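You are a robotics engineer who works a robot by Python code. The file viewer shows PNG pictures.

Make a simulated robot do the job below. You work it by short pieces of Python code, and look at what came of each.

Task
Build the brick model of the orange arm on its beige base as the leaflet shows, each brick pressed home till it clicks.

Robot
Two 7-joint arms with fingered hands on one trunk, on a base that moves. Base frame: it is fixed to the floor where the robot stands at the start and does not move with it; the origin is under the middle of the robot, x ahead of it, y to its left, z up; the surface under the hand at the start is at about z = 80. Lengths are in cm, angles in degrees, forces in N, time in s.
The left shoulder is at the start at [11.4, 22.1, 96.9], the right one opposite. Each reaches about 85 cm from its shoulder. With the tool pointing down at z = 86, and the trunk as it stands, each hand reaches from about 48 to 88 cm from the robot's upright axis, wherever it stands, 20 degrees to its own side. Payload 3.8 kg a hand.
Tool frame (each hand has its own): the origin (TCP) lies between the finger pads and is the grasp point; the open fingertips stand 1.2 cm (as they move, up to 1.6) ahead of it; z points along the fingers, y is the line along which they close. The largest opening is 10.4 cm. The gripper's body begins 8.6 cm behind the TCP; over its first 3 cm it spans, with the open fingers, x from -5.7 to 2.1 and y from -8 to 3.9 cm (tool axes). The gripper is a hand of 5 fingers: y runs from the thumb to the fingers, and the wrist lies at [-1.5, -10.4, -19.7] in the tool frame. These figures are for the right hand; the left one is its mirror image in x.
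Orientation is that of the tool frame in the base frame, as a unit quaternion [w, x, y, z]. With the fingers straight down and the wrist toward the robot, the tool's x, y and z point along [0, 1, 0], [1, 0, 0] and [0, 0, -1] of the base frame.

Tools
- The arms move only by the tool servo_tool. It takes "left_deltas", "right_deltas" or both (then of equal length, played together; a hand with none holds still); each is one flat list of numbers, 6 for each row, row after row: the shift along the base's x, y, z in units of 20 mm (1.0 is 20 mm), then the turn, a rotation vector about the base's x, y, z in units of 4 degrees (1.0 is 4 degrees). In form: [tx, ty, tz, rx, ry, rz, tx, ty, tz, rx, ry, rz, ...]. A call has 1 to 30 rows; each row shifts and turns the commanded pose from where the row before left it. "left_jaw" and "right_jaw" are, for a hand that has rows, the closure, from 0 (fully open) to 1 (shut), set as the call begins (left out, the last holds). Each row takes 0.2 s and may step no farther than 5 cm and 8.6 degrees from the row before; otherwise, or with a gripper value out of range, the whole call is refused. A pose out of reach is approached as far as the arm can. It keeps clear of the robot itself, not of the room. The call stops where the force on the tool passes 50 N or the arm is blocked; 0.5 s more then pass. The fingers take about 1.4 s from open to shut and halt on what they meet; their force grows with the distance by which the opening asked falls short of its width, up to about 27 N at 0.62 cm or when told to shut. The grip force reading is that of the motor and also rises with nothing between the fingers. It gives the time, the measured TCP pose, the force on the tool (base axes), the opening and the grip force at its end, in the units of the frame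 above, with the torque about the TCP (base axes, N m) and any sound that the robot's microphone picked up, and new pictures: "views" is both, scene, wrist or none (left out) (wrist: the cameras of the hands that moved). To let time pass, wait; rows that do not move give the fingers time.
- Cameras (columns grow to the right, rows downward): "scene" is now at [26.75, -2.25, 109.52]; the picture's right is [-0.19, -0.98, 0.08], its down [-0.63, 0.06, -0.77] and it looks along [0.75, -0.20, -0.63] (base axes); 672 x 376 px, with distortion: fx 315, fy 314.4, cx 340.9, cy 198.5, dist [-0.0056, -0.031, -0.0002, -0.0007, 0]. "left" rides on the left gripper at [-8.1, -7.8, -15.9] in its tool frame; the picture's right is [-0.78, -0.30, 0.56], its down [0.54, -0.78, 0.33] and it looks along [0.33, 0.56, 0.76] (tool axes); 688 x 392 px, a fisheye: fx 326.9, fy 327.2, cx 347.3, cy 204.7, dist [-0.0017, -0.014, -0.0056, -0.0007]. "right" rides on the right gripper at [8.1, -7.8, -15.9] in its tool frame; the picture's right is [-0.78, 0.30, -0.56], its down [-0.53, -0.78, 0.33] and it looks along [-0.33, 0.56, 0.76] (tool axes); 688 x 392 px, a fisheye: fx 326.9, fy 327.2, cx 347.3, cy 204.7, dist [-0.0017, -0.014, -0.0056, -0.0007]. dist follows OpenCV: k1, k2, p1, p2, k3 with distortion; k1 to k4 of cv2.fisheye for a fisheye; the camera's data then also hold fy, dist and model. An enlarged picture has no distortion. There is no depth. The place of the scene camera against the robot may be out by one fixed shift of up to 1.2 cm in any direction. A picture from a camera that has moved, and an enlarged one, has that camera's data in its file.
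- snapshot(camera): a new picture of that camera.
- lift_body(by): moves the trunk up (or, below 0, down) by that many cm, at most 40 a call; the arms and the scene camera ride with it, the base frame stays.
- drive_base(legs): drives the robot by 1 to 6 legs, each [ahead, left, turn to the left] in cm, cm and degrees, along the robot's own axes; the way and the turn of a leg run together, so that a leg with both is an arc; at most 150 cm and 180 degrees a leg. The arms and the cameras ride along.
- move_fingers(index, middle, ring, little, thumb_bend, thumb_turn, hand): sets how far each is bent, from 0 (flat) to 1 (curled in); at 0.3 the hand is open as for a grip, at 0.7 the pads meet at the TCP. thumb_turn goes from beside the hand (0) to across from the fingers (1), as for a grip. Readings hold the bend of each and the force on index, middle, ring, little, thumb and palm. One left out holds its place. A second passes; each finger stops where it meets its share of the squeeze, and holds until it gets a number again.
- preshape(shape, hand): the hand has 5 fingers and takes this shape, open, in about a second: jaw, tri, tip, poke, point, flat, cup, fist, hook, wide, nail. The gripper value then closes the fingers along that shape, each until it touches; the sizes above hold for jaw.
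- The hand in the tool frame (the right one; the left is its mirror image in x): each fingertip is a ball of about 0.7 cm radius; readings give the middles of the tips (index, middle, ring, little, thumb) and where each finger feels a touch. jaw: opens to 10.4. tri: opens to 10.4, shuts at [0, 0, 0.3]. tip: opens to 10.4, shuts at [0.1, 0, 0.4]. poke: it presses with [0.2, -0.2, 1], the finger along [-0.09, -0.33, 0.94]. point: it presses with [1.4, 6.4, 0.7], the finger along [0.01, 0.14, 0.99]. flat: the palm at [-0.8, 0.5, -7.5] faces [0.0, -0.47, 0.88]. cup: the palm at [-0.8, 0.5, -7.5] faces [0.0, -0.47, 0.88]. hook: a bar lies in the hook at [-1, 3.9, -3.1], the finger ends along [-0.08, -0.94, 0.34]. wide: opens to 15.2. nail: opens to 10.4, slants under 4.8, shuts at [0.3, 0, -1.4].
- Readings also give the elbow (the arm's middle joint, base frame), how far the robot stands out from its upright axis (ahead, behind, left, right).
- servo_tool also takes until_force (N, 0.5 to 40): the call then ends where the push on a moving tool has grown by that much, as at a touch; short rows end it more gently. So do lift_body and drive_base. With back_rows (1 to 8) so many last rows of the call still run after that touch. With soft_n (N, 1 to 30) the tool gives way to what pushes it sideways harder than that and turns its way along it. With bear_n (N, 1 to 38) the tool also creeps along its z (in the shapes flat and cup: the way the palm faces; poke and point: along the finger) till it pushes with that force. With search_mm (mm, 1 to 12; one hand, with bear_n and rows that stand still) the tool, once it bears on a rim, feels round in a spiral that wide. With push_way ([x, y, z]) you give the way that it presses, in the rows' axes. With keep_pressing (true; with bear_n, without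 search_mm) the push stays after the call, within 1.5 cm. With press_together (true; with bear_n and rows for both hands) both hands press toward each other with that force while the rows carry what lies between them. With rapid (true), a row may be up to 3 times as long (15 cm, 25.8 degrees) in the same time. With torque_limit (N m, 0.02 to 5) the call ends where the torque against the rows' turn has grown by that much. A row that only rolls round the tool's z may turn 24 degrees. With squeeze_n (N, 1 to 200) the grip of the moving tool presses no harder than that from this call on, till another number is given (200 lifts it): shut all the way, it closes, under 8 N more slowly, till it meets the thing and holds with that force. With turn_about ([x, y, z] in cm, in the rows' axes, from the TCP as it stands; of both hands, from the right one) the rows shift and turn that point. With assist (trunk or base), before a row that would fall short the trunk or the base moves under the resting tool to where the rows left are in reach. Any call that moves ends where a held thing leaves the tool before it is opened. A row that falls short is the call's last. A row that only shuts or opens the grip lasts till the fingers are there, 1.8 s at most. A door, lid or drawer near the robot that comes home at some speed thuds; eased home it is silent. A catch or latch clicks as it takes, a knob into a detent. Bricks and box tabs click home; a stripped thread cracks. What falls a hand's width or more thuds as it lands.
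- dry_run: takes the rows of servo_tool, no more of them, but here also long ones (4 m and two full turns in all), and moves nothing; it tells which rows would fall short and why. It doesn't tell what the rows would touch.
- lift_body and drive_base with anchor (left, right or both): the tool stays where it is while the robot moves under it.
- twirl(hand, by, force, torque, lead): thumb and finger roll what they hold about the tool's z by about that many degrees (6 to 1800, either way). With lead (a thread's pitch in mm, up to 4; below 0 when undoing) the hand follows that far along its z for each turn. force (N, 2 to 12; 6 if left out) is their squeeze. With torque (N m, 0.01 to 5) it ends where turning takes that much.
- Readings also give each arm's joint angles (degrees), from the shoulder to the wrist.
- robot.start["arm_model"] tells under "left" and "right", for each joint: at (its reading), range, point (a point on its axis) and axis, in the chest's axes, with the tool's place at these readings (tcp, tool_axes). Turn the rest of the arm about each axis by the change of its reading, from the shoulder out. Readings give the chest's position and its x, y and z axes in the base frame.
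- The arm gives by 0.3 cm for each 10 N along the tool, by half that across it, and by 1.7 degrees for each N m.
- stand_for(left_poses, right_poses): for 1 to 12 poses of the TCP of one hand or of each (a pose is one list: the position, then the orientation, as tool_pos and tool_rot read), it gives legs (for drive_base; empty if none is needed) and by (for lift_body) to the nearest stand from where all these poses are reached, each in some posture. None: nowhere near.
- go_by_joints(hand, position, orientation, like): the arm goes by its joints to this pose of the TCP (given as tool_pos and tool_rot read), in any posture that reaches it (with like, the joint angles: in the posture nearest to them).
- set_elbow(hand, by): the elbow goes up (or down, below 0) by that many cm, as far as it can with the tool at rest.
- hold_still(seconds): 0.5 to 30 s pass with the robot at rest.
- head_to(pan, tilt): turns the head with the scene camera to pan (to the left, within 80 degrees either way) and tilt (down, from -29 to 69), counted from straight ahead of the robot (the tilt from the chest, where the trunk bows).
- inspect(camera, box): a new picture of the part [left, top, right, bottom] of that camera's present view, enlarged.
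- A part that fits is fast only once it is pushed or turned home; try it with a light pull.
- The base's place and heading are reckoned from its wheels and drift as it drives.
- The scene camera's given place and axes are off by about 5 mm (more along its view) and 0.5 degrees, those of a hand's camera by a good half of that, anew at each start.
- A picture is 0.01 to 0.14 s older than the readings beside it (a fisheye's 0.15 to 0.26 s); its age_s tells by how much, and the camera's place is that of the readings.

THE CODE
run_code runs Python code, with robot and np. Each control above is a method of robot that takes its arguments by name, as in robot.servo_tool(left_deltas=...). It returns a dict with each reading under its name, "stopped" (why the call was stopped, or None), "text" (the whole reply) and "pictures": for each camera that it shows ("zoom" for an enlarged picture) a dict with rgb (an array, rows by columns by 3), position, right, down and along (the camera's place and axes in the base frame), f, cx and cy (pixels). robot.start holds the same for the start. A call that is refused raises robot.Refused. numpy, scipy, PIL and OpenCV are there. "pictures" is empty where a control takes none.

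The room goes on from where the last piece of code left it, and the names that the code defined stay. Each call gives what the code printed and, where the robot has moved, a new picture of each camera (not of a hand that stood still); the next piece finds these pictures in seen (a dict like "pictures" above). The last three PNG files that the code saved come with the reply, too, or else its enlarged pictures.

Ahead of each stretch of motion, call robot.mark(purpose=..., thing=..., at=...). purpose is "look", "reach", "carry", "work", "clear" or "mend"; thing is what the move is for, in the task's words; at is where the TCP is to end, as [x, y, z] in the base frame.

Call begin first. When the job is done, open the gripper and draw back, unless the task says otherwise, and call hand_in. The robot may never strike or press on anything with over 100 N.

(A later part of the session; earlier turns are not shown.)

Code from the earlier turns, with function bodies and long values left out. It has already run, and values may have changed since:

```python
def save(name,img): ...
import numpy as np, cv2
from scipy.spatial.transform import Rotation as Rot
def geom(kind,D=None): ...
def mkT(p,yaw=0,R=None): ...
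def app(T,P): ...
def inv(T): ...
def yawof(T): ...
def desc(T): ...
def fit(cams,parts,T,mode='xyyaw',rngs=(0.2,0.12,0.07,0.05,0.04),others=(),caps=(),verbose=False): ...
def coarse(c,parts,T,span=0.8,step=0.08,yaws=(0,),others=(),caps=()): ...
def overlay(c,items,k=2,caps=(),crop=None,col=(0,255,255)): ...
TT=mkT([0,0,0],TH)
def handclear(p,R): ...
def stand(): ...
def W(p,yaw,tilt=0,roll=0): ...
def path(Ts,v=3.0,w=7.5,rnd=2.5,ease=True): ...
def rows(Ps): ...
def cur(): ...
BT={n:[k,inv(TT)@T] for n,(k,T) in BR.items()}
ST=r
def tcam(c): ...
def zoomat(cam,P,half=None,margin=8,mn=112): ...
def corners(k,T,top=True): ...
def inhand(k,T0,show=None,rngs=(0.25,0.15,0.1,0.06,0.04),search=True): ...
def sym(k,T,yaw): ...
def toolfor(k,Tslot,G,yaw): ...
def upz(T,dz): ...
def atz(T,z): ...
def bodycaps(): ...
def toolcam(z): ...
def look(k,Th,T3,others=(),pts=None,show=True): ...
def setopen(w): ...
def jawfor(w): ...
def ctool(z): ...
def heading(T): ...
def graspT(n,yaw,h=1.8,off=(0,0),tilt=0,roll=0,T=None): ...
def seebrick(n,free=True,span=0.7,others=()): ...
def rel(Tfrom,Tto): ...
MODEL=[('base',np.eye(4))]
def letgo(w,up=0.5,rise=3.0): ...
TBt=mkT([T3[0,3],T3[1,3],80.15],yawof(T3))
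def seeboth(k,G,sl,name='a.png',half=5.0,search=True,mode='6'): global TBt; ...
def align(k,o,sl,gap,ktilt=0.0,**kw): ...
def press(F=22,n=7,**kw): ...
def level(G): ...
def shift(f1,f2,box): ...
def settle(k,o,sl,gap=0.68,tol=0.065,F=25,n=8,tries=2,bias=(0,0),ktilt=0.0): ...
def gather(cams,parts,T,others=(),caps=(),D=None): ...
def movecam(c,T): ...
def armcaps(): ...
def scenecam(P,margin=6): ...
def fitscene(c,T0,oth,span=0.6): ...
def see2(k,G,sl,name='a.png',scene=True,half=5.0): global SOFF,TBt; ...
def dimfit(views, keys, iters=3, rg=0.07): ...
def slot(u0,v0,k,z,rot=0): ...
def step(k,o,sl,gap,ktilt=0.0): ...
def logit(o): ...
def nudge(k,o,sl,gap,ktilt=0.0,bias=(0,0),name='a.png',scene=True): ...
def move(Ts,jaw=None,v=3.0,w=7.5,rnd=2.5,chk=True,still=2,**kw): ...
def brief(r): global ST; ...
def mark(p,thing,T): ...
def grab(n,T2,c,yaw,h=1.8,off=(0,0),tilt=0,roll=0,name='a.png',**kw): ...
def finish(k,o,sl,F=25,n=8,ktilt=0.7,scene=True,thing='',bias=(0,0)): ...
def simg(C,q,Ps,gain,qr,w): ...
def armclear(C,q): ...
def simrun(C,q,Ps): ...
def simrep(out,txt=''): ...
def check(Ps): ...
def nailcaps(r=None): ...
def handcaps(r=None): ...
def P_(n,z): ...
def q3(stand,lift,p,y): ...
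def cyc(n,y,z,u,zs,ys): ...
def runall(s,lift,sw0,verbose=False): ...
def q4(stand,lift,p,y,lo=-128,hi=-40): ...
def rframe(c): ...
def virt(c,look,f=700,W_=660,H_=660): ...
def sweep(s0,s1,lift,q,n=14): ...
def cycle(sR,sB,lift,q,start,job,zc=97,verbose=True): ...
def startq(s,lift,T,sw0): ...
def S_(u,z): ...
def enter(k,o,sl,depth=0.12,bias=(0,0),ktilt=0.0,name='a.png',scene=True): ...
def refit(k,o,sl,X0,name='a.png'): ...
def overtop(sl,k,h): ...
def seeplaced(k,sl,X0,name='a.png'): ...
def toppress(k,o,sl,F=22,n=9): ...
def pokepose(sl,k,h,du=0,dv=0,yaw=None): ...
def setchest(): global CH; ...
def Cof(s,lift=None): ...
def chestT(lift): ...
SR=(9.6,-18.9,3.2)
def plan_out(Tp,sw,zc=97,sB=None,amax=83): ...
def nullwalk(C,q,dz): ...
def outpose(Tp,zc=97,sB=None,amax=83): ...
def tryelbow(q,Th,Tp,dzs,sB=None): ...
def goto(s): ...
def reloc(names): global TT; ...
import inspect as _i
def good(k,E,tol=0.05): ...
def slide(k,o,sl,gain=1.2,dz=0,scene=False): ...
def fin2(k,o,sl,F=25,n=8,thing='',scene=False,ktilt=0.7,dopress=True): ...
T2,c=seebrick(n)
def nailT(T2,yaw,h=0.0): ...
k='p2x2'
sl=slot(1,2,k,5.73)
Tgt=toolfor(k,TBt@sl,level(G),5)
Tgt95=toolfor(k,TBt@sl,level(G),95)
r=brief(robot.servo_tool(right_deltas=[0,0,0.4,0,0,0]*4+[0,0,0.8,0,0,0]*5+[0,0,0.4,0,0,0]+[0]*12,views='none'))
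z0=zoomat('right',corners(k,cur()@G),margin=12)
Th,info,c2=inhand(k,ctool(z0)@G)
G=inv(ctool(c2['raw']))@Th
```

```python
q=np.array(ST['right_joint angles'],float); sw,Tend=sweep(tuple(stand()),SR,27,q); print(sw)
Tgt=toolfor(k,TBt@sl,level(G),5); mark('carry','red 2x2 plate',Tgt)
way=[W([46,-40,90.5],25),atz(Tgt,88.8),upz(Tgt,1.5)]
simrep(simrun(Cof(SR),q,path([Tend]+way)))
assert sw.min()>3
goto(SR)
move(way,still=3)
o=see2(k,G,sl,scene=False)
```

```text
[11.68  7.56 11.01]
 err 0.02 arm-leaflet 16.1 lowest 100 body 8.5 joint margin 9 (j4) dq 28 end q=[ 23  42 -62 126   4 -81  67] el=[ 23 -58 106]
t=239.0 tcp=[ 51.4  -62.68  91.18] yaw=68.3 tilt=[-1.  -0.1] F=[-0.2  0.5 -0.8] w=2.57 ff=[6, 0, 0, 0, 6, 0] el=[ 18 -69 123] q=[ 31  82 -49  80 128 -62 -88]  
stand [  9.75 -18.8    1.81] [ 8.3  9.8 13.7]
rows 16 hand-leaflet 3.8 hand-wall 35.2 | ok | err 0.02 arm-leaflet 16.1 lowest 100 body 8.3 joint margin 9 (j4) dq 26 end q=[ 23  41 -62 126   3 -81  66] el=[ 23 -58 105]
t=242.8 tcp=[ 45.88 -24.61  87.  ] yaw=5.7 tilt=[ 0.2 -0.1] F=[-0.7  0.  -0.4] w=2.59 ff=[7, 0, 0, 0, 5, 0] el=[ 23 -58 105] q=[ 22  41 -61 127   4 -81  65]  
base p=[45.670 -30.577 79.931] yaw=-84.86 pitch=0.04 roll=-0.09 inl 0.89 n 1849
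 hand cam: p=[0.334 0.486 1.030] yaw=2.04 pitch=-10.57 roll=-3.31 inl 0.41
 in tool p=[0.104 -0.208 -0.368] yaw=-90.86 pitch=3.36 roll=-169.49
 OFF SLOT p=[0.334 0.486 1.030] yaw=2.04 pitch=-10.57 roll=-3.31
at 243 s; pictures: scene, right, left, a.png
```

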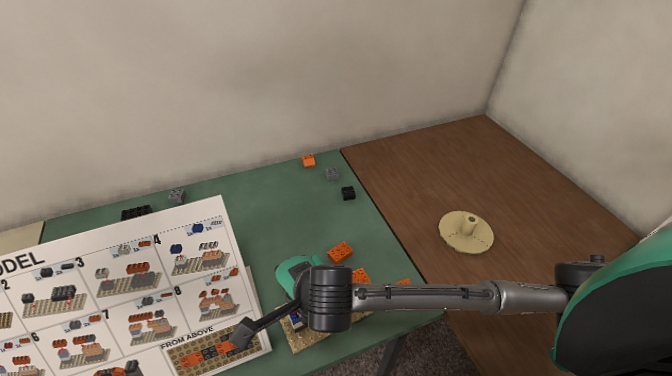

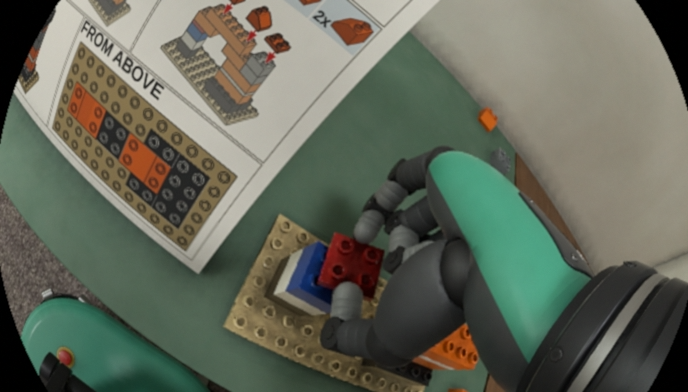

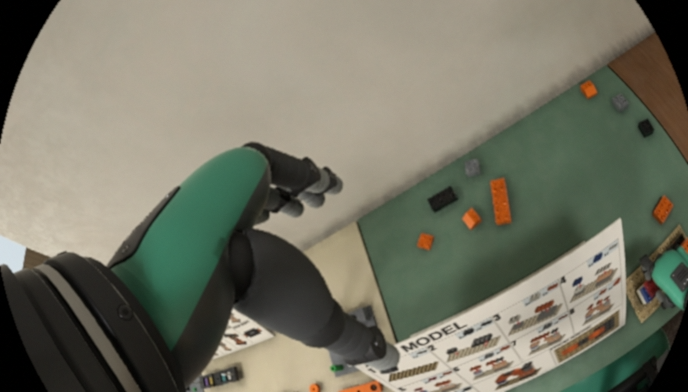

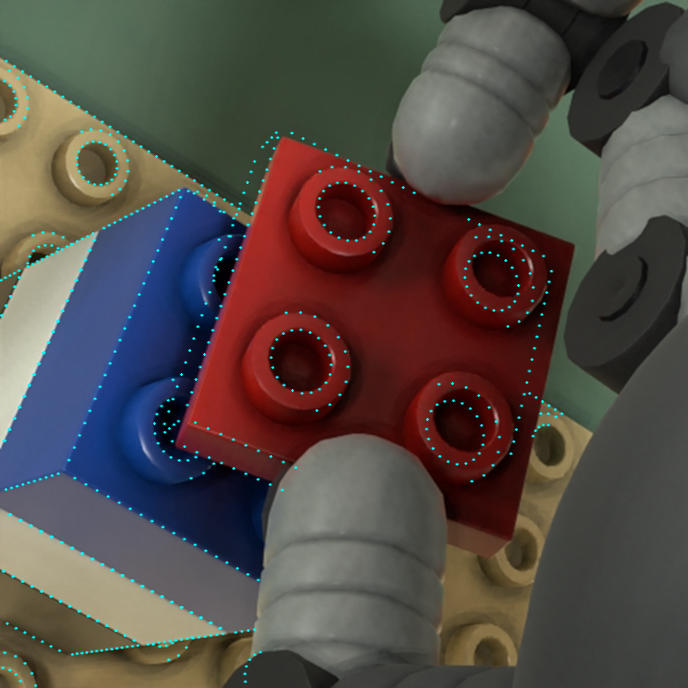

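```python
def pinchfit(o,k,G0,angs=range(-10,45,4),name='a.png'):
    c1=o['c1']; res=[]
    piv=mkT([0.0,0,-0.95]); Gl=level(G0)
    for a in angs:
        Gq=piv@mkT([0,0,0],R=Rot.from_euler('y',a,degrees=True).as_matrix())@inv(piv)@Gl
        X0=inv(o['Tm'])@o['Tn']@Gq
        X,s=coarse(c1,k,X0,span=0.4,step=0.05,yaws=(-3,0,3),caps=c1['caps']); X,i=fit(c1,k,X,'6',rngs=(0.15,0.1,0.06,0.04))
        res.append((i['inl'],a,X))
    res.sort(key=lambda t:-t[0])
    for inl,a,X in res[:4]: print(inl,a,desc(inv(o['Tn'])@o['Tm']@X))
    X=res[0][2]; o['X']=X; o['Th']=o['Tm']@X; o['G']=inv(o['Tn'])@o['Th']; o['E']=sym(k,inv(sl)@X,0)
    print('OFF SLOT',desc(o['E']))
    if name: save(name,overlay(c1,MODEL+[(k,X)],k=1))
    return o
print(desc(level(G)), list(o.keys()))
o=pinchfit(o,k,G,angs=range(-40,41,5))
print(ST['right_fingertips'],ST.get('right_touch'))
```

```text
p=[0.245 -0.138 -0.653] yaw=-90.24 pitch=0.00 roll=180.00 ['G', 'E', 'Tm', 'Th', 'Tn', 'cp', 'ch', 'c1', 'c2', 'X']
0.82 -30 p=[-0.064 -0.126 -0.440] yaw=-91.34 pitch=2.92 roll=-159.45
0.82 -25 p=[-0.062 -0.129 -0.444] yaw=-91.31 pitch=2.94 roll=-159.44
0.82 -20 p=[-0.064 -0.126 -0.440] yaw=-91.33 pitch=2.92 roll=-159.46
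0.82 -10 p=[-0.062 -0.128 -0.443] yaw=-91.32 pitch=2.94 roll=-159.45
OFF SLOT p=[0.502 0.569 1.102] yaw=2.97 pitch=-20.60 roll=-3.01
[[0.21, 1.87, -1.36], [-0.9, -0.25, -5.81], [-2.43, -0.46, -6.61], [-3.73, -0.63, -6.98], [0.13, -2.23, -1.56]] [[0.03, 1.48, -0.69], None, None, None, [-0.16, -1.55, -0.85]]
at 243 s; pictures: a.png
```

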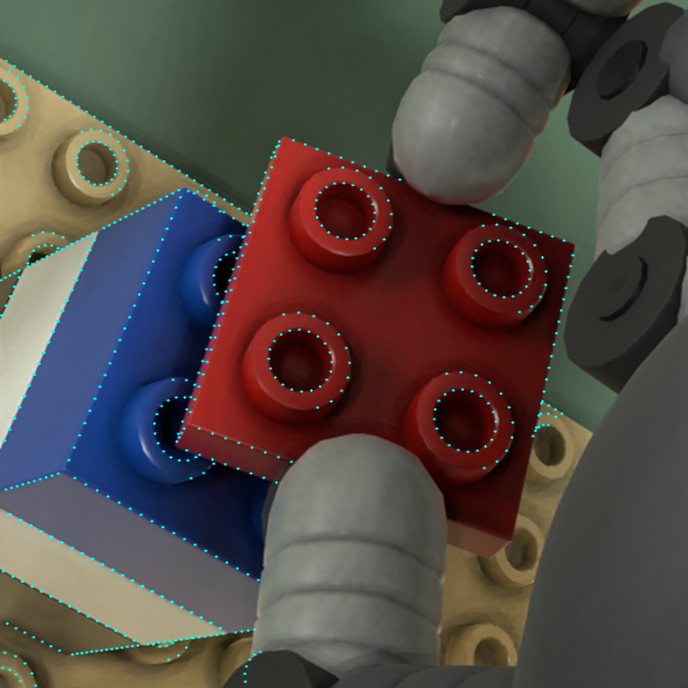

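```python
def levelled(k,o,sl):
    E=o['E']; cen=app(E,[0,0,0.32]); e=Rot.from_matrix(E[:3,:3]).as_euler('ZYX',degrees=True)
    R=Rot.from_euler('ZYX',[e[0],0,e[2]],degrees=True).as_matrix(); El=mkT(cen-R@[0,0,0.32],R=R)
    o2=dict(o); o2['E']=El; o2['Th']=o['Tm']@sl@El; return o2
o2=levelled(k,o,sl); print(desc(o2['E']))
d=step(k,o2,sl,0.36,0.6); print(d*[2,2,2,4,4,4])
a=d*[1,1,0,1,1,1]; b=d*[0,0,1,0,0,0]
r=brief(robot.servo_tool(right_deltas=list(a)+list(b/3)*3+[0]*18,views='none'))
o=see2(k,inv(o2['Tn'])@o2['Th'],sl,scene=False,name=None); o=pinchfit(o,k,G,angs=range(-25,6,5)); print(r['right_fingertips'],r.get('right_touch'))
```

```text
p=[0.389 0.563 1.082] yaw=2.97 pitch=0.00 roll=-3.01
[-0.66  0.16 -0.72  0.7  -1.67 -2.97]
t=244.3 tcp=[ 45.26 -24.18  86.49] yaw=2.9 tilt=[-1.8  0.2] F=[-1.5 -1.2  5.4] w=2.57 ff=[22, 0, 0, 0, 9, 0] el=[ 23 -57 105] q=[ 21  40 -64 126  -2 -82  70]  
base p=[45.687 -30.504 79.907] yaw=-84.81 pitch=0.13 roll=-0.14 inl 0.90 n 1762
 hand cam: p=[-0.015 0.065 0.548] yaw=3.01 pitch=-2.81 roll=-1.66 inl 0.69
 in tool p=[0.056 -0.061 -0.374] yaw=174.55 pitch=2.66 roll=176.17
 OFF SLOT p=[-0.015 0.065 0.548] yaw=3.01 pitch=-2.81 roll=-1.66
0.69 0 p=[0.057 -0.062 -0.375] yaw=-95.27 pitch=3.83 roll=-177.33
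0.69 5 p=[0.056 -0.061 -0.374] yaw=-95.27 pitch=3.82 roll=-177.33
0.38 -5 p=[0.420 -0.392 -0.917] yaw=-90.60 pitch=5.67 roll=-171.00
0.36 -10 p=[0.434 -0.416 -0.937] yaw=-91.37 pitch=3.87 roll=-171.47
OFF SLOT p=[-0.015 0.065 0.549] yaw=3.00 pitch=-2.81 roll=-1.67
[[0.37, 1.96, -1.37], [-0.92, -0.16, -5.56], [-2.46, -0.54, -6.42], [-3.65, -0.7, -6.91], [0.08, -2.15, -1.65]] [[0.13, 1.53, -0.67], None, None, None, [0.0, -1.66, -0.88]]
at 244 s; pictures: scene, right, a.png
```

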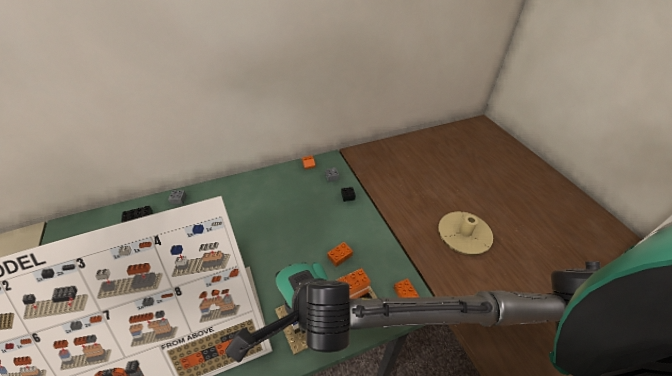

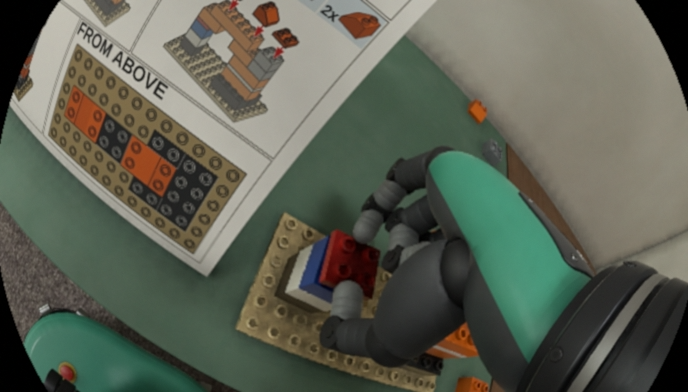

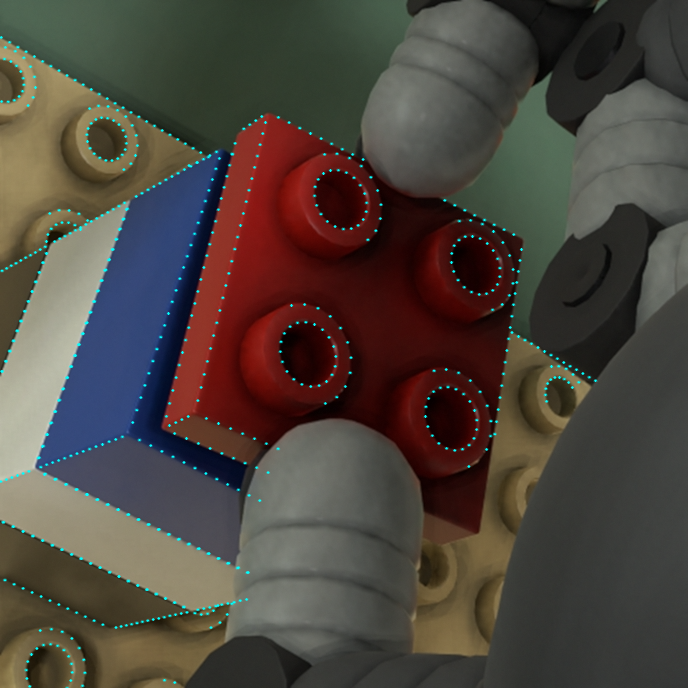

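```python
PB=np.array([-0.04,-0.045,0.11])
def pslide(k,o,sl,dz=0.0,gy=1.0,gain=1.1):
    E=o['E']; e=E[:3,3]-PB; Tb=o['Tm']@sl; Th=o['Th']
    sh=Tb[:3,:3]@np.array([-gain*e[0],-gain*e[1],dz]); Rz=Rot.from_euler('z',-gy*yawof(E),degrees=True).as_matrix()
    Tw=mkT(Th[:3,3]+sh,R=Rz@Th[:3,:3]); d=np.array(rows([o['Tn'],Tw@inv(Th)@o['Tn']]))
    r=brief(robot.servo_tool(right_deltas=list(d)+[0]*18,views='none')); print(r['right_fingertips'][0],r['right_fingertips'][4],r.get('right_touch'))
    o=see2(k,o['G'],sl,scene=False,name=None); return refit(k,o,sl,atz(o['X'],sl[2,3]+0.15))
o=pslide(k,o,sl,dz=0.04,gy=0.85)
```

```text
t=245.2 tcp=[ 45.15 -24.11  86.58] yaw=0.4 tilt=[-2.   0.2] F=[ 0.3 -0.5  3.4] w=2.52 ff=[12, 0, 0, 0, 6, 0] el=[ 23 -57 104] q=[ 20  39 -64 126  -3 -84  72]  
[0.37, 1.96, -1.37] [0.24, -2.16, -1.49] [[0.15, 1.46, -0.82], None, None, None, [-0.08, -1.54, -0.7]]
base p=[45.664 -30.630 80.041] yaw=-84.98 pitch=0.01 roll=-0.14 inl 0.91 n 1660
 hand cam: p=[-0.061 -0.043 0.459] yaw=0.02 pitch=-4.11 roll=-0.57 inl 0.72
 in tool p=[0.068 -0.093 -0.371] yaw=-94.69 pitch=2.83 roll=-175.91
 OFF SLOT p=[-0.061 -0.043 0.459] yaw=0.02 pitch=-4.11 roll=-0.57
inl 0.73 OFF SLOT p=[-0.061 -0.043 0.459] yaw=0.02 pitch=-4.11 roll=-0.57 
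 in tool p=[0.068 -0.093 -0.371] yaw=-94.70 pitch=2.83 roll=-175.91
at 245 s; pictures: scene, a.png
```

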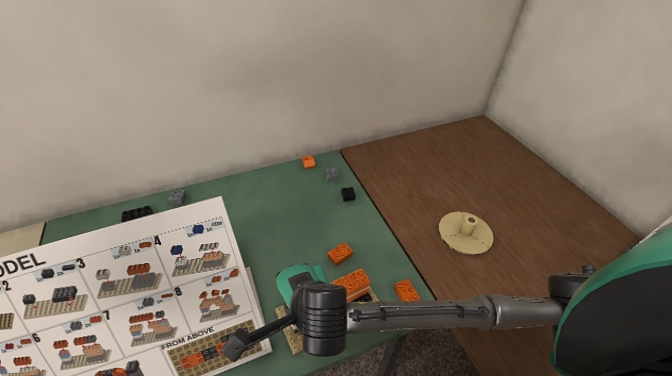

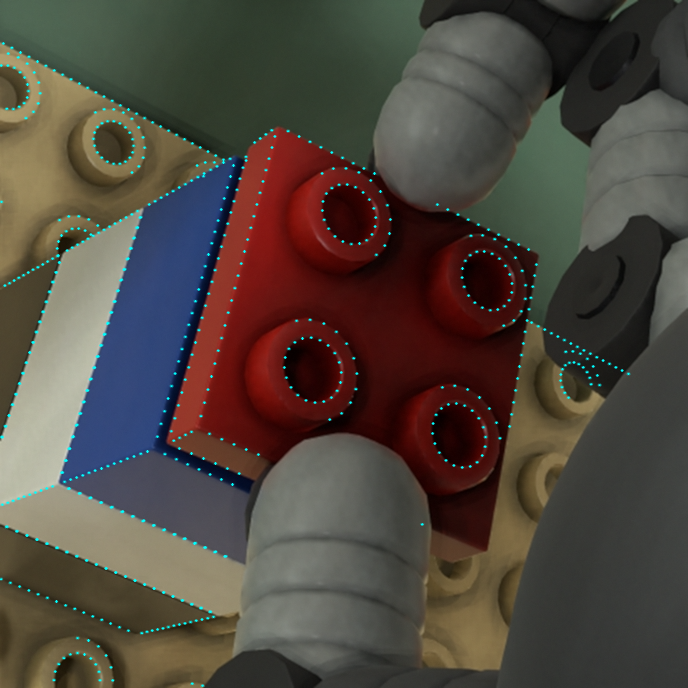

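```python
o['E'][0,3]-=0.025
o=pslide(k,o,sl,dz=-0.04,gy=1.0)
```

```text
t=246.1 tcp=[ 45.16 -24.12  86.58] yaw=0.2 tilt=[-2.   0.2] F=[0.1 0.6 2.7] w=2.52 ff=[13, 0, 0, 0, 6, 0] el=[ 22 -57 105] q=[ 20  39 -64 126  -3 -84  71]  
[0.37, 1.96, -1.37] [0.24, -2.16, -1.49] [[0.11, 1.51, -0.83], None, None, None, [-0.07, -1.61, -0.77]]
base p=[45.664 -30.633 80.037] yaw=-84.97 pitch=0.04 roll=-0.15 inl 0.91 n 1628
 hand cam: p=[-0.055 -0.042 0.449] yaw=-0.13 pitch=-3.98 roll=-0.52 inl 0.71
 in tool p=[0.078 -0.089 -0.355] yaw=-94.51 pitch=2.75 roll=-176.05
 OFF SLOT p=[-0.055 -0.042 0.449] yaw=-0.13 pitch=-3.98 roll=-0.52
inl 0.71 OFF SLOT p=[-0.055 -0.043 0.449] yaw=-0.13 pitch=-3.98 roll=-0.52 
 in tool p=[0.078 -0.090 -0.356] yaw=-94.51 pitch=2.75 roll=-176.05
at 246 s; pictures: scene, a.png
```

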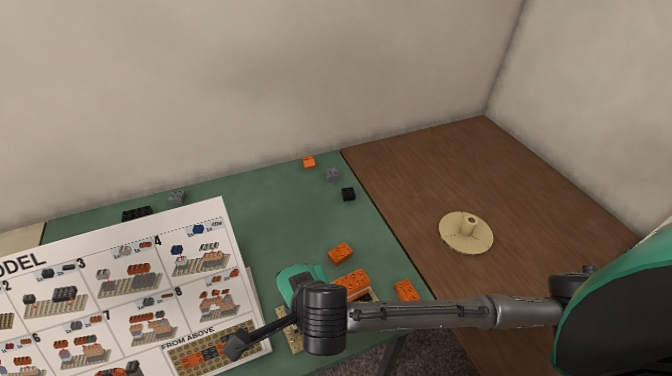

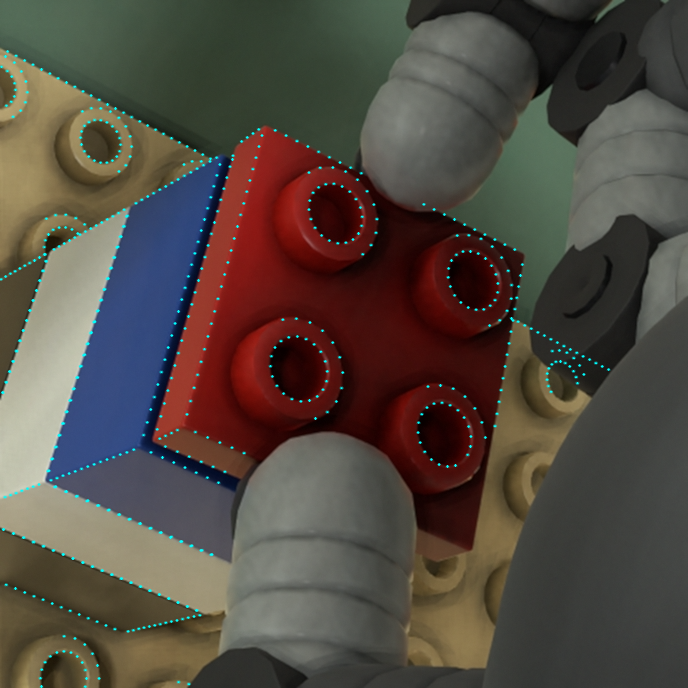

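```python
X0=o['X']
mark('work','red 2x2 plate',pokepose(sl,k,0.0))
r=brief(robot.servo_tool(right_deltas=[0,0,0.03,0,0,0]+[0]*12,right_jaw=jawfor(4.4),squeeze_n=200,views='none'))
Tk=pokepose(sl,k,2.4); print(desc(Tk))
move([upz(cur(),2.0),Tk],v=2.0,chk=False,still=0)
brief(robot.preshape(shape='poke',hand='right'))
r=brief(robot.servo_tool(right_deltas=[0]*18,views='none')); print(r['right_fingertips'])
o=seeplaced(k,sl,X0)
```

```text
t=248.0 tcp=[ 45.26 -24.24  86.29] yaw=0.3 tilt=[-1.8  0.1] F=[ 0.7  0.8 -0.4] w=4.46 ff=[0, 0, 0, 0, 0, 0] el=[ 22 -57 104] q=[ 20  39 -64 126  -3 -84  72]  
p=[45.319 -24.439 90.367] yaw=95.03 pitch=0.00 roll=180.00
t=249.4 tcp=[ 45.15 -24.39  90.64] yaw=4.7 tilt=[-0.1 -0.1] F=[ 0.6 -0.1 -0.9] w=4.46 ff=[0, 0, 0, 0, 0, 0] el=[ 24 -57 105] q=[ 24  40 -60 131   5 -88  65]  
t=251.0 tcp=[ 45.13 -24.4   90.61] yaw=4.7 tilt=[ 0.1 -0.1] F=[ 0.2 -0.2 -0.1] w=0.01 ff=[0, 0, 0, 0, 0, 0] el=[ 24 -57 105] q=[ 24  40 -60 131   5 -88  65]  
t=251.8 tcp=[ 45.14 -24.4   90.6 ] yaw=4.7 tilt=[ 0.1 -0.1] F=[-0.3  0.1  0.5] w=0.01 ff=[0, 0, 0, 0, 0, 0] el=[ 24 -57 105] q=[ 24  40 -60 131   5 -88  65]  
[[0.19, -0.12, 0.21], [-0.86, -0.33, -4.71], [-2.52, -0.64, -5.48], [-3.65, -0.93, -6.17], [0.52, -0.32, -4.07]]
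base p=[45.872 -30.653 79.983] yaw=-86.30 pitch=0.05 roll=-0.19 inl 0.87 n 2895
 hand cam: p=[0.056 -0.243 0.204] yaw=0.17 pitch=-3.90 roll=-2.51 inl 0.36
 scene: model inl 0.97 n 435 s 0.67 off [-0.23 -0.05  0.04], brick points 0
 in tool p=[0.107 0.236 3.888] yaw=-88.90 pitch=2.66 roll=-176.33
 OFF SLOT p=[0.056 -0.243 0.204] yaw=0.17 pitch=-3.90 roll=-2.51
inl 0.89 OFF SLOT p=[-0.063 -0.057 0.470] yaw=-0.22 pitch=-2.51 roll=-1.17 
 in tool p=[0.220 0.425 3.623] yaw=-88.63 pitch=1.33 roll=-177.72
at 252 s; pictures: scene, right, a.png
```

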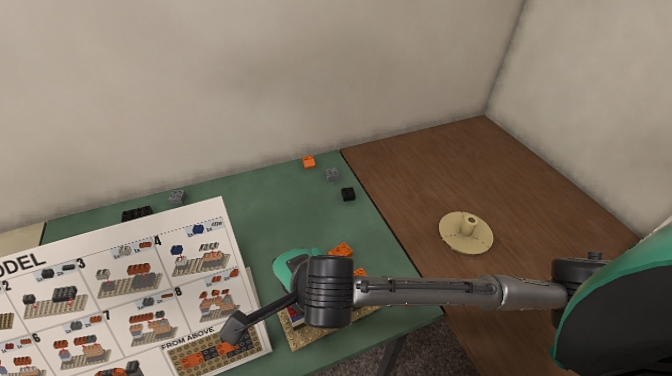

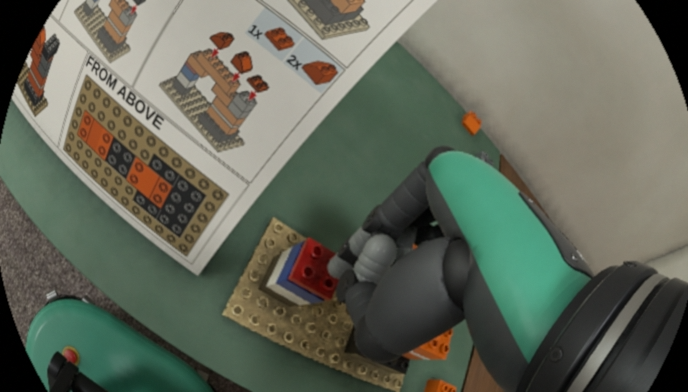

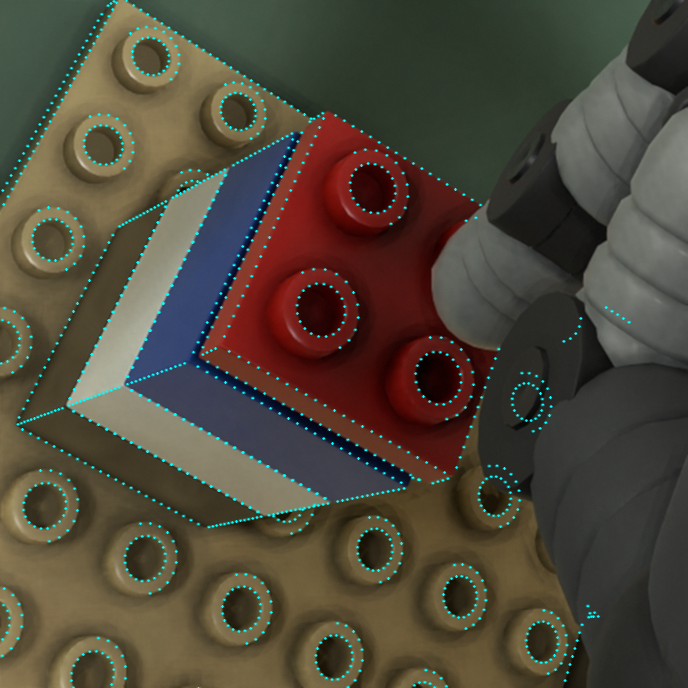

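```python
def poke(k,o,sl,F=26,n=11):
    Tn=o['Tn']; top=app(o['Tm']@sl,[0,0,geom(k)['H']+0.35+0.45]); tip=app(Tn,[0.19,-0.12,0.91]); d=(top-tip); print('shift',np.round(d,2))
    d=TT[:3,:3]@d/2
    r=brief(robot.servo_tool(right_deltas=[d[0]*.7,d[1]*.7,d[2]*.35,0,0,0, d[0]*.3,d[1]*.3,d[2]*.35,0,0,0, 0,0,d[2]*.3,0,0,0],views='none'))
    r=brief(robot.servo_tool(right_deltas=[0]*6*n,bear_n=F,push_way=[0,0,-1],views='none')); print(r['right_fingertips'][0],r.get('right_touch'))
    return r
r=poke(k,o,sl)
o=seeplaced(k,sl,sl)
```

```text
shift [ 0.6   0.01 -1.79]
t=252.8 tcp=[ 45.67 -24.58  88.69] yaw=4.7 tilt=[ 0.2 -0.1] F=[-0.  -0.4  0. ] w=0.01 ff=[0, 0, 0, 0, 0, 0] el=[ 23 -57 105] q=[ 23  40 -60 128   4 -84  65]  
t=255.5 tcp=[ 46.13 -24.43  88.06] yaw=4.8 tilt=[-0.9  0.3] F=[-0.1 -4.8 25.7] w=0.01 ff=[26, 0, 0, 0, 0, 0] el=[ 23 -57 105] q=[ 22  40 -60 127   3 -82  66]  ['heard: click']
[0.33, -0.32, 0.19] [[0.63, -0.05, 1.06], None, None, None, None]
base p=[45.997 -30.756 79.992] yaw=-86.46 pitch=-0.10 roll=-0.12 inl 0.90 n 2318
 hand cam: p=[-0.050 -0.037 0.099] yaw=0.02 pitch=0.75 roll=-0.21 inl 0.73
 scene: model inl 0.95 n 440 s 0.67 off [ 0.09 -0.14 -0.02], brick points 7
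 in tool p=[0.318 -0.450 1.518] yaw=-178.86 pitch=-0.40 roll=178.76
 OFF SLOT p=[-0.050 -0.037 0.099] yaw=0.02 pitch=0.75 roll=-0.21
inl 0.74 OFF SLOT p=[-0.050 -0.038 0.100] yaw=0.02 pitch=0.74 roll=-0.23 
 in tool p=[0.318 -0.451 1.517] yaw=-178.86 pitch=-0.39 roll=178.74
at 255 s; pictures: scene, right, a.png
```

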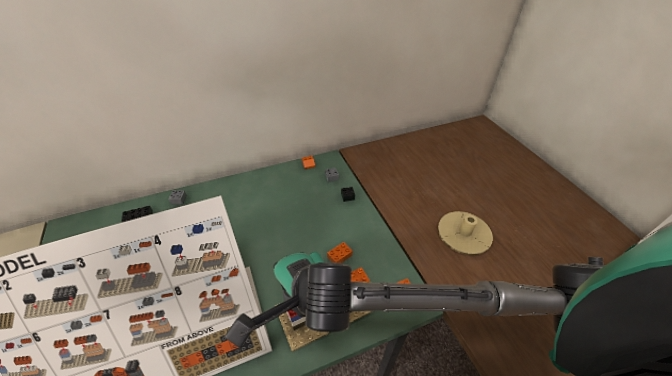

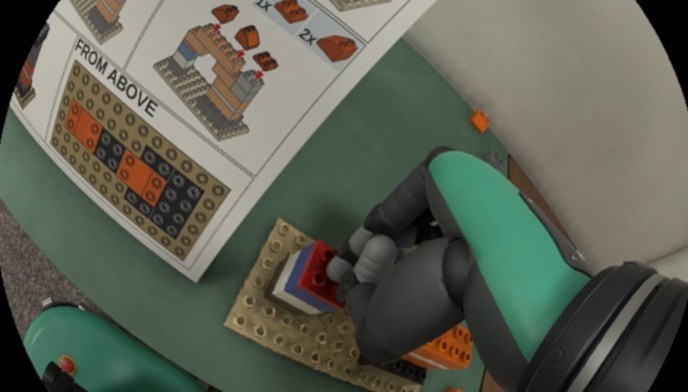

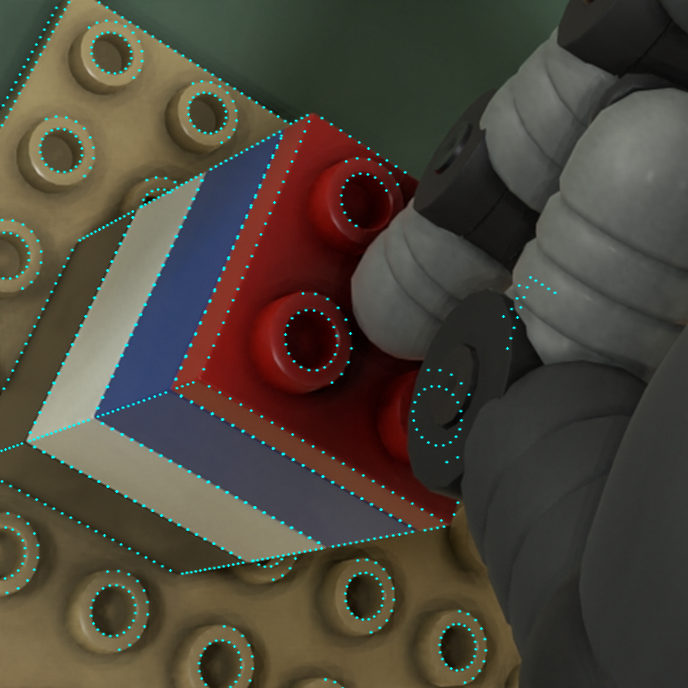

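```python
MODEL.append((k,sl))
n='o23A'; k='2x3'
for off in [(0,0),(0.8,0)]:
    Tq=graspT(n,16.5,1.85,off=off); print(off,desc(inv(Tq)@BT[n][1]))
mark('clear','red 2x2 plate',upz(cur(),3))
Tp=graspT(n,16.5,1.85)
brief(robot.servo_tool(right_deltas=[0,0,0.5,0,0,0,0,0,0.7,0,0,0],views='none'))
mark('reach','orange 2x3 brick',Tp)
move([upz(cur(),1.2),W([53,-31,91.3],12),atz(Tp,90)],still=0)
brief(robot.preshape(shape='tri',hand='right'))
move([upz(Tp,3.4)],jaw=jawfor(5.4),v=1.6,still=4)
T2,c=seebrick(n)
```

```text
(0, 0) p=[0.000 0.000 1.850] yaw=180.00 pitch=0.00 roll=180.00
(0.8, 0) p=[-0.800 0.000 1.850] yaw=180.00 pitch=0.00 roll=180.00
t=256.4 tcp=[ 45.79 -24.54  89.06] yaw=4.8 tilt=[0.2 0. ] F=[ 0.7  0.6 -0.5] w=0.01 ff=[0, 0, 0, 0, 0, 0] el=[ 23 -57 105] q=[ 22  40 -59 129   5 -85  65]  
rows 9 hand-leaflet 3.7 hand-wall 31.0 | ok | err 0.00 arm-leaflet 16.7 lowest 99 body 8.3 joint margin 14 (j4) dq 5 end q=[ 28  58 -48 115  36 -57  38] el=[ 23 -64 112]
t=258.7 tcp=[ 56.5  -37.09  90.  ] yaw=16.4 tilt=[-0.1 -0.1] F=[-0.4 -0.5 -1. ] w=0.01 ff=[0, 0, 0, 0, 0, 0] el=[ 23 -64 113] q=[ 29  58 -48 115  35 -57  38]  
t=259.6 tcp=[ 56.54 -37.11  89.97] yaw=16.4 tilt=[-0.1 -0.1] F=[-1.5 -0.2  0.8] w=9.61 ff=[0, 0, 0, 0, 0, 0] el=[ 23 -64 113] q=[ 29  58 -48 115  35 -57  38]  
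rows 7 hand-leaflet 12.4 hand-wall 31.0 | ok | err 0.00 arm-leaflet 19.7 lowest 100 body 10.2 joint margin 29 (j4) dq 2 end q=[ 26  55 -50 110  31 -52  39] el=[ 23 -63 111]
t=263.1 tcp=[ 56.63 -37.28  85.2 ] yaw=16.4 tilt=[-0.1 -0.1] F=[-0.  -0.1 -0.2] w=5.42 ff=[0, 0, 0, 0, 0, 0] el=[ 23 -63 111] q=[ 26  55 -50 109  31 -52  38]  
o23A seen: score 0.48 p=[56.166 -37.397 79.898] yaw=-74.46 pitch=0.00 roll=0.00 inl 0.94 n 375 | from map [-0.42 -0.24 -0.07] -1.0 | in tool [-0.01 -0.45  5.18]
at 263 s; pictures: scene, right, 582_zoom.png
```

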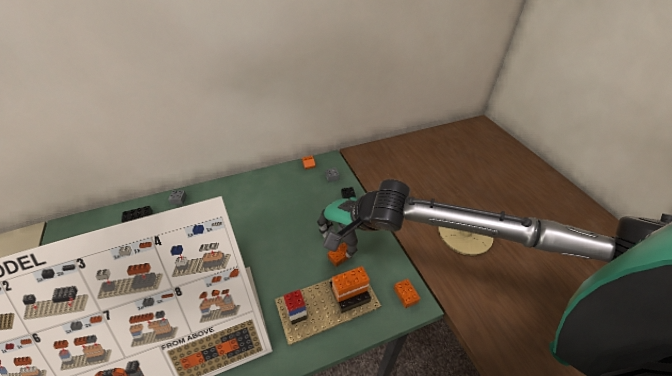

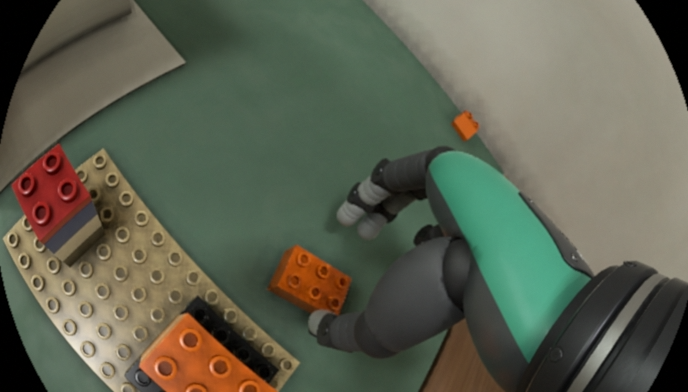

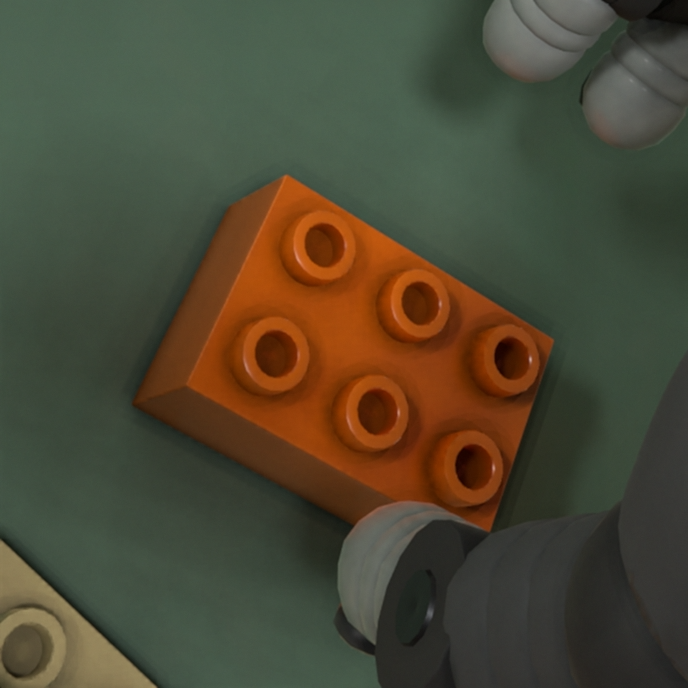

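```python
G=grab(n,T2,c,yawof(T2)+90,h=1.85,off=(0.8,0),squeeze_n=200)
sl=slot(1,2,k,6.37)
Tgt=toolfor(k,TBt@sl,level(G),4); print(desc(Tgt),heading(Tgt)); mark('carry','orange 2x3 brick',Tgt)
T1=cur(); move([atz(T1,87),W([54,-33,91.2],11),atz(Tgt,91.6),upz(Tgt,1.5)],still=3)
o=see2(k,G,sl,scene=False)
```

```text
t=264.2 tcp=[ 55.96 -36.65  81.98] yaw=15.9 tilt=[ 0.  -0.2] F=[ 0.3 -0.1  0.3] w=5.42 ff=[0, 0, 0, 0, 0, 0] el=[ 23 -62 109] q=[ 23  52 -51 106  26 -49  40]  
t=266.1 tcp=[ 55.98 -36.64  82.01] yaw=15.9 tilt=[ 0.  -0.2] F=[ 0.1 -0.3  1. ] w=2.24 ff=[13, 14, 0, 0, 27, 0] el=[ 23 -62 109] q=[ 23  52 -51 106  26 -49  40]  
held inl 0.77 | in tool p=[-0.824 -0.159 1.810] yaw=-178.62 pitch=0.86 roll=179.20 [[0.94, 1.46, 0.42], [-0.83, 1.45, 0.36], None, None, [0.1, -1.59, 0.3]]
p=[45.739 -24.332 88.783] yaw=94.92 pitch=0.00 roll=180.00 4.92438107656219
rows 11 hand-leaflet 3.6 hand-wall 31.7 | ok | err 0.00 arm-leaflet 17.1 lowest 97 body 8.2 joint margin 13 (j4) dq 6 end q=[ 23  39 -59 130   5 -87  64] el=[ 23 -57 105]
t=269.2 tcp=[ 45.9  -24.36  90.12] yaw=5.0 tilt=[0.4 0.3] F=[0.2 0.3 0.5] w=2.21 ff=[14, 13, 0, 0, 27, 0] el=[ 23 -57 105] q=[ 22  39 -58 130   6 -86  63]  
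base p=[46.598 -30.602 79.865] yaw=-88.02 pitch=-0.23 roll=0.10 inl 0.30 n 2343
 hand cam: p=[0.142 -0.905 1.287] yaw=-1.08 pitch=0.17 roll=-1.32 inl 0.81
 in tool p=[-0.794 -0.196 1.912] yaw=-175.97 pitch=0.37 roll=179.09
 OFF SLOT p=[0.142 -0.905 1.287] yaw=-1.08 pitch=0.17 roll=-1.32
at 269 s; pictures: scene, right, a.png
```

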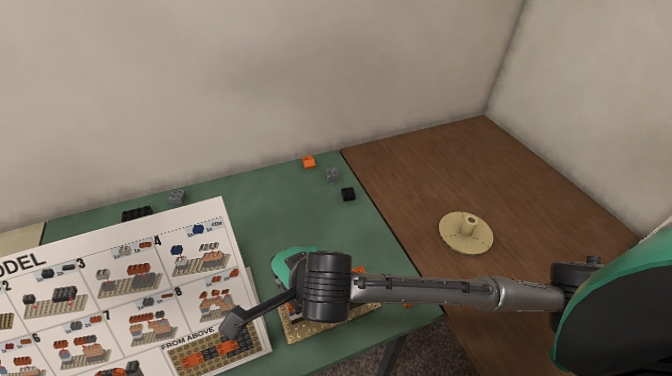

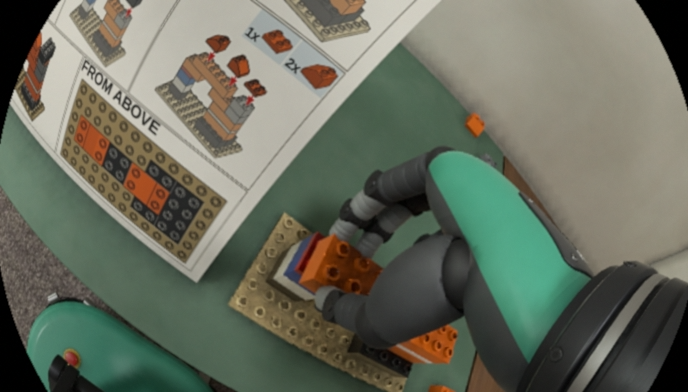

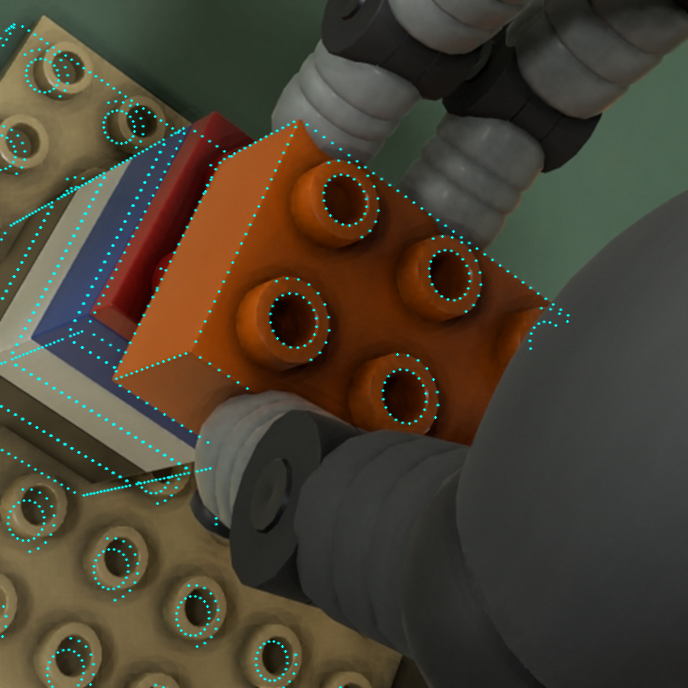

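```python
print(desc(TBt), desc(o['Tm']))
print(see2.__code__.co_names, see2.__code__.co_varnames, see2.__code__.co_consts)
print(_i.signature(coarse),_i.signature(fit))
def refind(span=1.5,yaws=(-6,-4,-2,0,2,4,6),T0=None):
    global TBt
    T0=TBt if T0 is None else T0
    z=robot.inspect(camera='right',box=[200,150,460,392])['pictures']['zoom']; c=tcam(z); c['caps']=bodycaps()
    T0=mkT(T0[:3,3],yawof(T0))
    T,s=coarse(c,MODEL,T0,span=span,step=0.1,yaws=yaws,caps=c['caps']); T,info=fit(c,MODEL,T,'6')
    print(s,info['inl'],desc(T)); save('a.png',overlay(c,[(kk,T@Tq) for kk,Tq in MODEL],k=1)); return T,info
Tb_,info=refind(T0=mkT([45.95,-30.7,79.97],-86.4))
```

```text
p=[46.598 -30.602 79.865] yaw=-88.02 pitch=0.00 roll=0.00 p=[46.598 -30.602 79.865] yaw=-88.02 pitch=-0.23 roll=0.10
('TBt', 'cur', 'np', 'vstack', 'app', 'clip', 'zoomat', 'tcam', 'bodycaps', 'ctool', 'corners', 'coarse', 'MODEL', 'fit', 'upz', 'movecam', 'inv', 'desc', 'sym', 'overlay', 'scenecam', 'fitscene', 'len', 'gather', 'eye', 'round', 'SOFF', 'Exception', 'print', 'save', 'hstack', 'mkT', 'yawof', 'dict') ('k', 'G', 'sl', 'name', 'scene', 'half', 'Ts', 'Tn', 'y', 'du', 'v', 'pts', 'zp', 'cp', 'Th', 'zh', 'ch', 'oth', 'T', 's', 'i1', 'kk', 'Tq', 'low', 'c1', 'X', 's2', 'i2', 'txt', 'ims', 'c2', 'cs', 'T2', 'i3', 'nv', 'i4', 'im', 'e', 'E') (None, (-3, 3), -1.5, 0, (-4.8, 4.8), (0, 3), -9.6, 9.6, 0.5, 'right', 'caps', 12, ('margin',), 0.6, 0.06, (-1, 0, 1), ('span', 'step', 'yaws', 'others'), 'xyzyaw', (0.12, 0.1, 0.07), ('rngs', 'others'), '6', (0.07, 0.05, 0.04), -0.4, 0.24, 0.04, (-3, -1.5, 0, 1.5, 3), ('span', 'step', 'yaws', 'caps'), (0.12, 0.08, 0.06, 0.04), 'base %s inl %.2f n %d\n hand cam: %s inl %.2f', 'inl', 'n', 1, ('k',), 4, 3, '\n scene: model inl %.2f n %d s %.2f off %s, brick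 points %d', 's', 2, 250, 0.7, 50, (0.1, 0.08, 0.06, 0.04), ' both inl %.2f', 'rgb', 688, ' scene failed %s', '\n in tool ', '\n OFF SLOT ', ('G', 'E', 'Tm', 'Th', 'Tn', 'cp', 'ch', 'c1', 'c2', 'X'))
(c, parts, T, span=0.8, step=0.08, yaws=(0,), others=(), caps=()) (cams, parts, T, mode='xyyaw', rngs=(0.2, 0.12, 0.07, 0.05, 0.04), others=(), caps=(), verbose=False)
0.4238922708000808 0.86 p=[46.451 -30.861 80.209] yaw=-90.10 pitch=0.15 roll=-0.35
at 269 s; pictures: a.png
```

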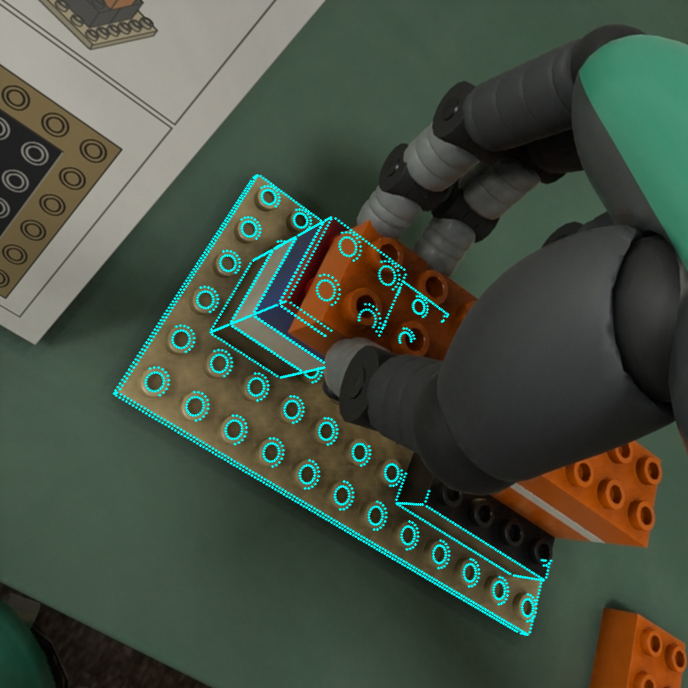

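```python
TBt=mkT([Tb_[0,3],Tb_[1,3],Tb_[2,3]],yawof(Tb_))
o=see2(k,o['G'],sl,scene=False)
```

```text
base p=[46.654 -30.743 79.888] yaw=-90.14 pitch=0.04 roll=-0.30 inl 0.93 n 2160
 hand cam: p=[-0.002 -1.233 1.253] yaw=1.04 pitch=-0.13 roll=-0.85 inl 0.80
 in tool p=[-0.791 -0.207 1.889] yaw=-175.97 pitch=0.39 roll=179.16
 OFF SLOT p=[-0.002 -1.233 1.253] yaw=1.04 pitch=-0.13 roll=-0.85
at 269 s; pictures: a.png
```

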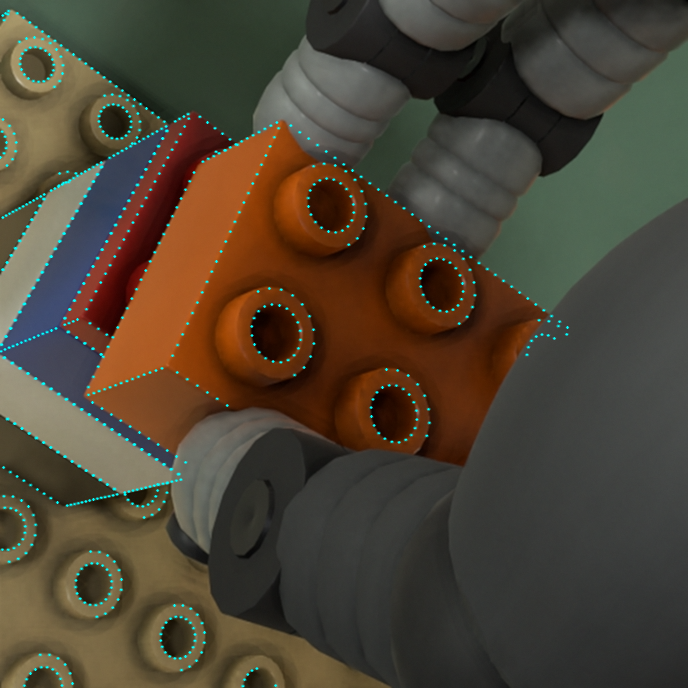

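```python
o=nudge(k,o,sl,0.66,ktilt=0.7,scene=False)
o=fin2(k,o,sl,22,7,'orange 2x3 brick')
```

```text
t=270.3 tcp=[ 47.05 -24.21  89.58] yaw=3.8 tilt=[-0.7  0.6] F=[-0.1  0.4  0.1] w=2.21 ff=[13, 14, 0, 0, 27, 0] el=[ 23 -57 105] q=[ 23  39 -59 127   5 -85  65]  
base p=[46.727 -30.745 79.978] yaw=-90.08 pitch=0.06 roll=-0.14 inl 0.92 n 2276
 hand cam: p=[-0.164 0.092 0.666] yaw=2.50 pitch=0.96 roll=-0.17 inl 0.84
 in tool p=[-0.736 -0.174 1.886] yaw=-178.65 pitch=-0.44 roll=178.94
 OFF SLOT p=[-0.164 0.092 0.666] yaw=2.50 pitch=0.96 roll=-0.17
t=271.6 tcp=[ 46.94 -24.49  89.22] yaw=1.2 tilt=[-0.8  0.7] F=[ 0.5 -0.   3.8] w=2.21 ff=[13, 15, 0, 0, 28, 0] el=[ 23 -56 105] q=[ 22  38 -59 127   3 -86  67]  
base p=[46.831 -30.825 79.946] yaw=-90.01 pitch=0.09 roll=-0.16 inl 0.94 n 2148
 hand cam: p=[-0.021 -0.020 0.329] yaw=-0.14 pitch=0.62 roll=-0.09 inl 0.81
 in tool p=[-0.751 -0.167 1.871] yaw=-178.70 pitch=-0.02 roll=178.90
 OFF SLOT p=[-0.021 -0.020 0.329] yaw=-0.14 pitch=0.62 roll=-0.09
t=273.3 tcp=[ 47.07 -24.32  88.75] yaw=1.2 tilt=[-1.3  0.8] F=[-1.6 -0.6 21. ] w=2.28 ff=[14, 15, 0, 0, 31, 0] el=[ 23 -56 105] q=[ 22  38 -59 126   2 -85  67]  ['heard: click']
base p=[46.770 -30.686 79.989] yaw=-89.92 pitch=0.03 roll=-0.24 inl 0.92 n 2017
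 hand cam: p=[-0.006 -0.002 -0.013] yaw=0.01 pitch=0.15 roll=0.02 inl 0.84
 in tool p=[-0.815 -0.225 1.743] yaw=-178.89 pitch=0.74 roll=178.62
 OFF SLOT p=[-0.006 -0.002 -0.013] yaw=0.01 pitch=0.15 roll=0.02
click True
at 273 s; pictures: scene, right, a.png
```

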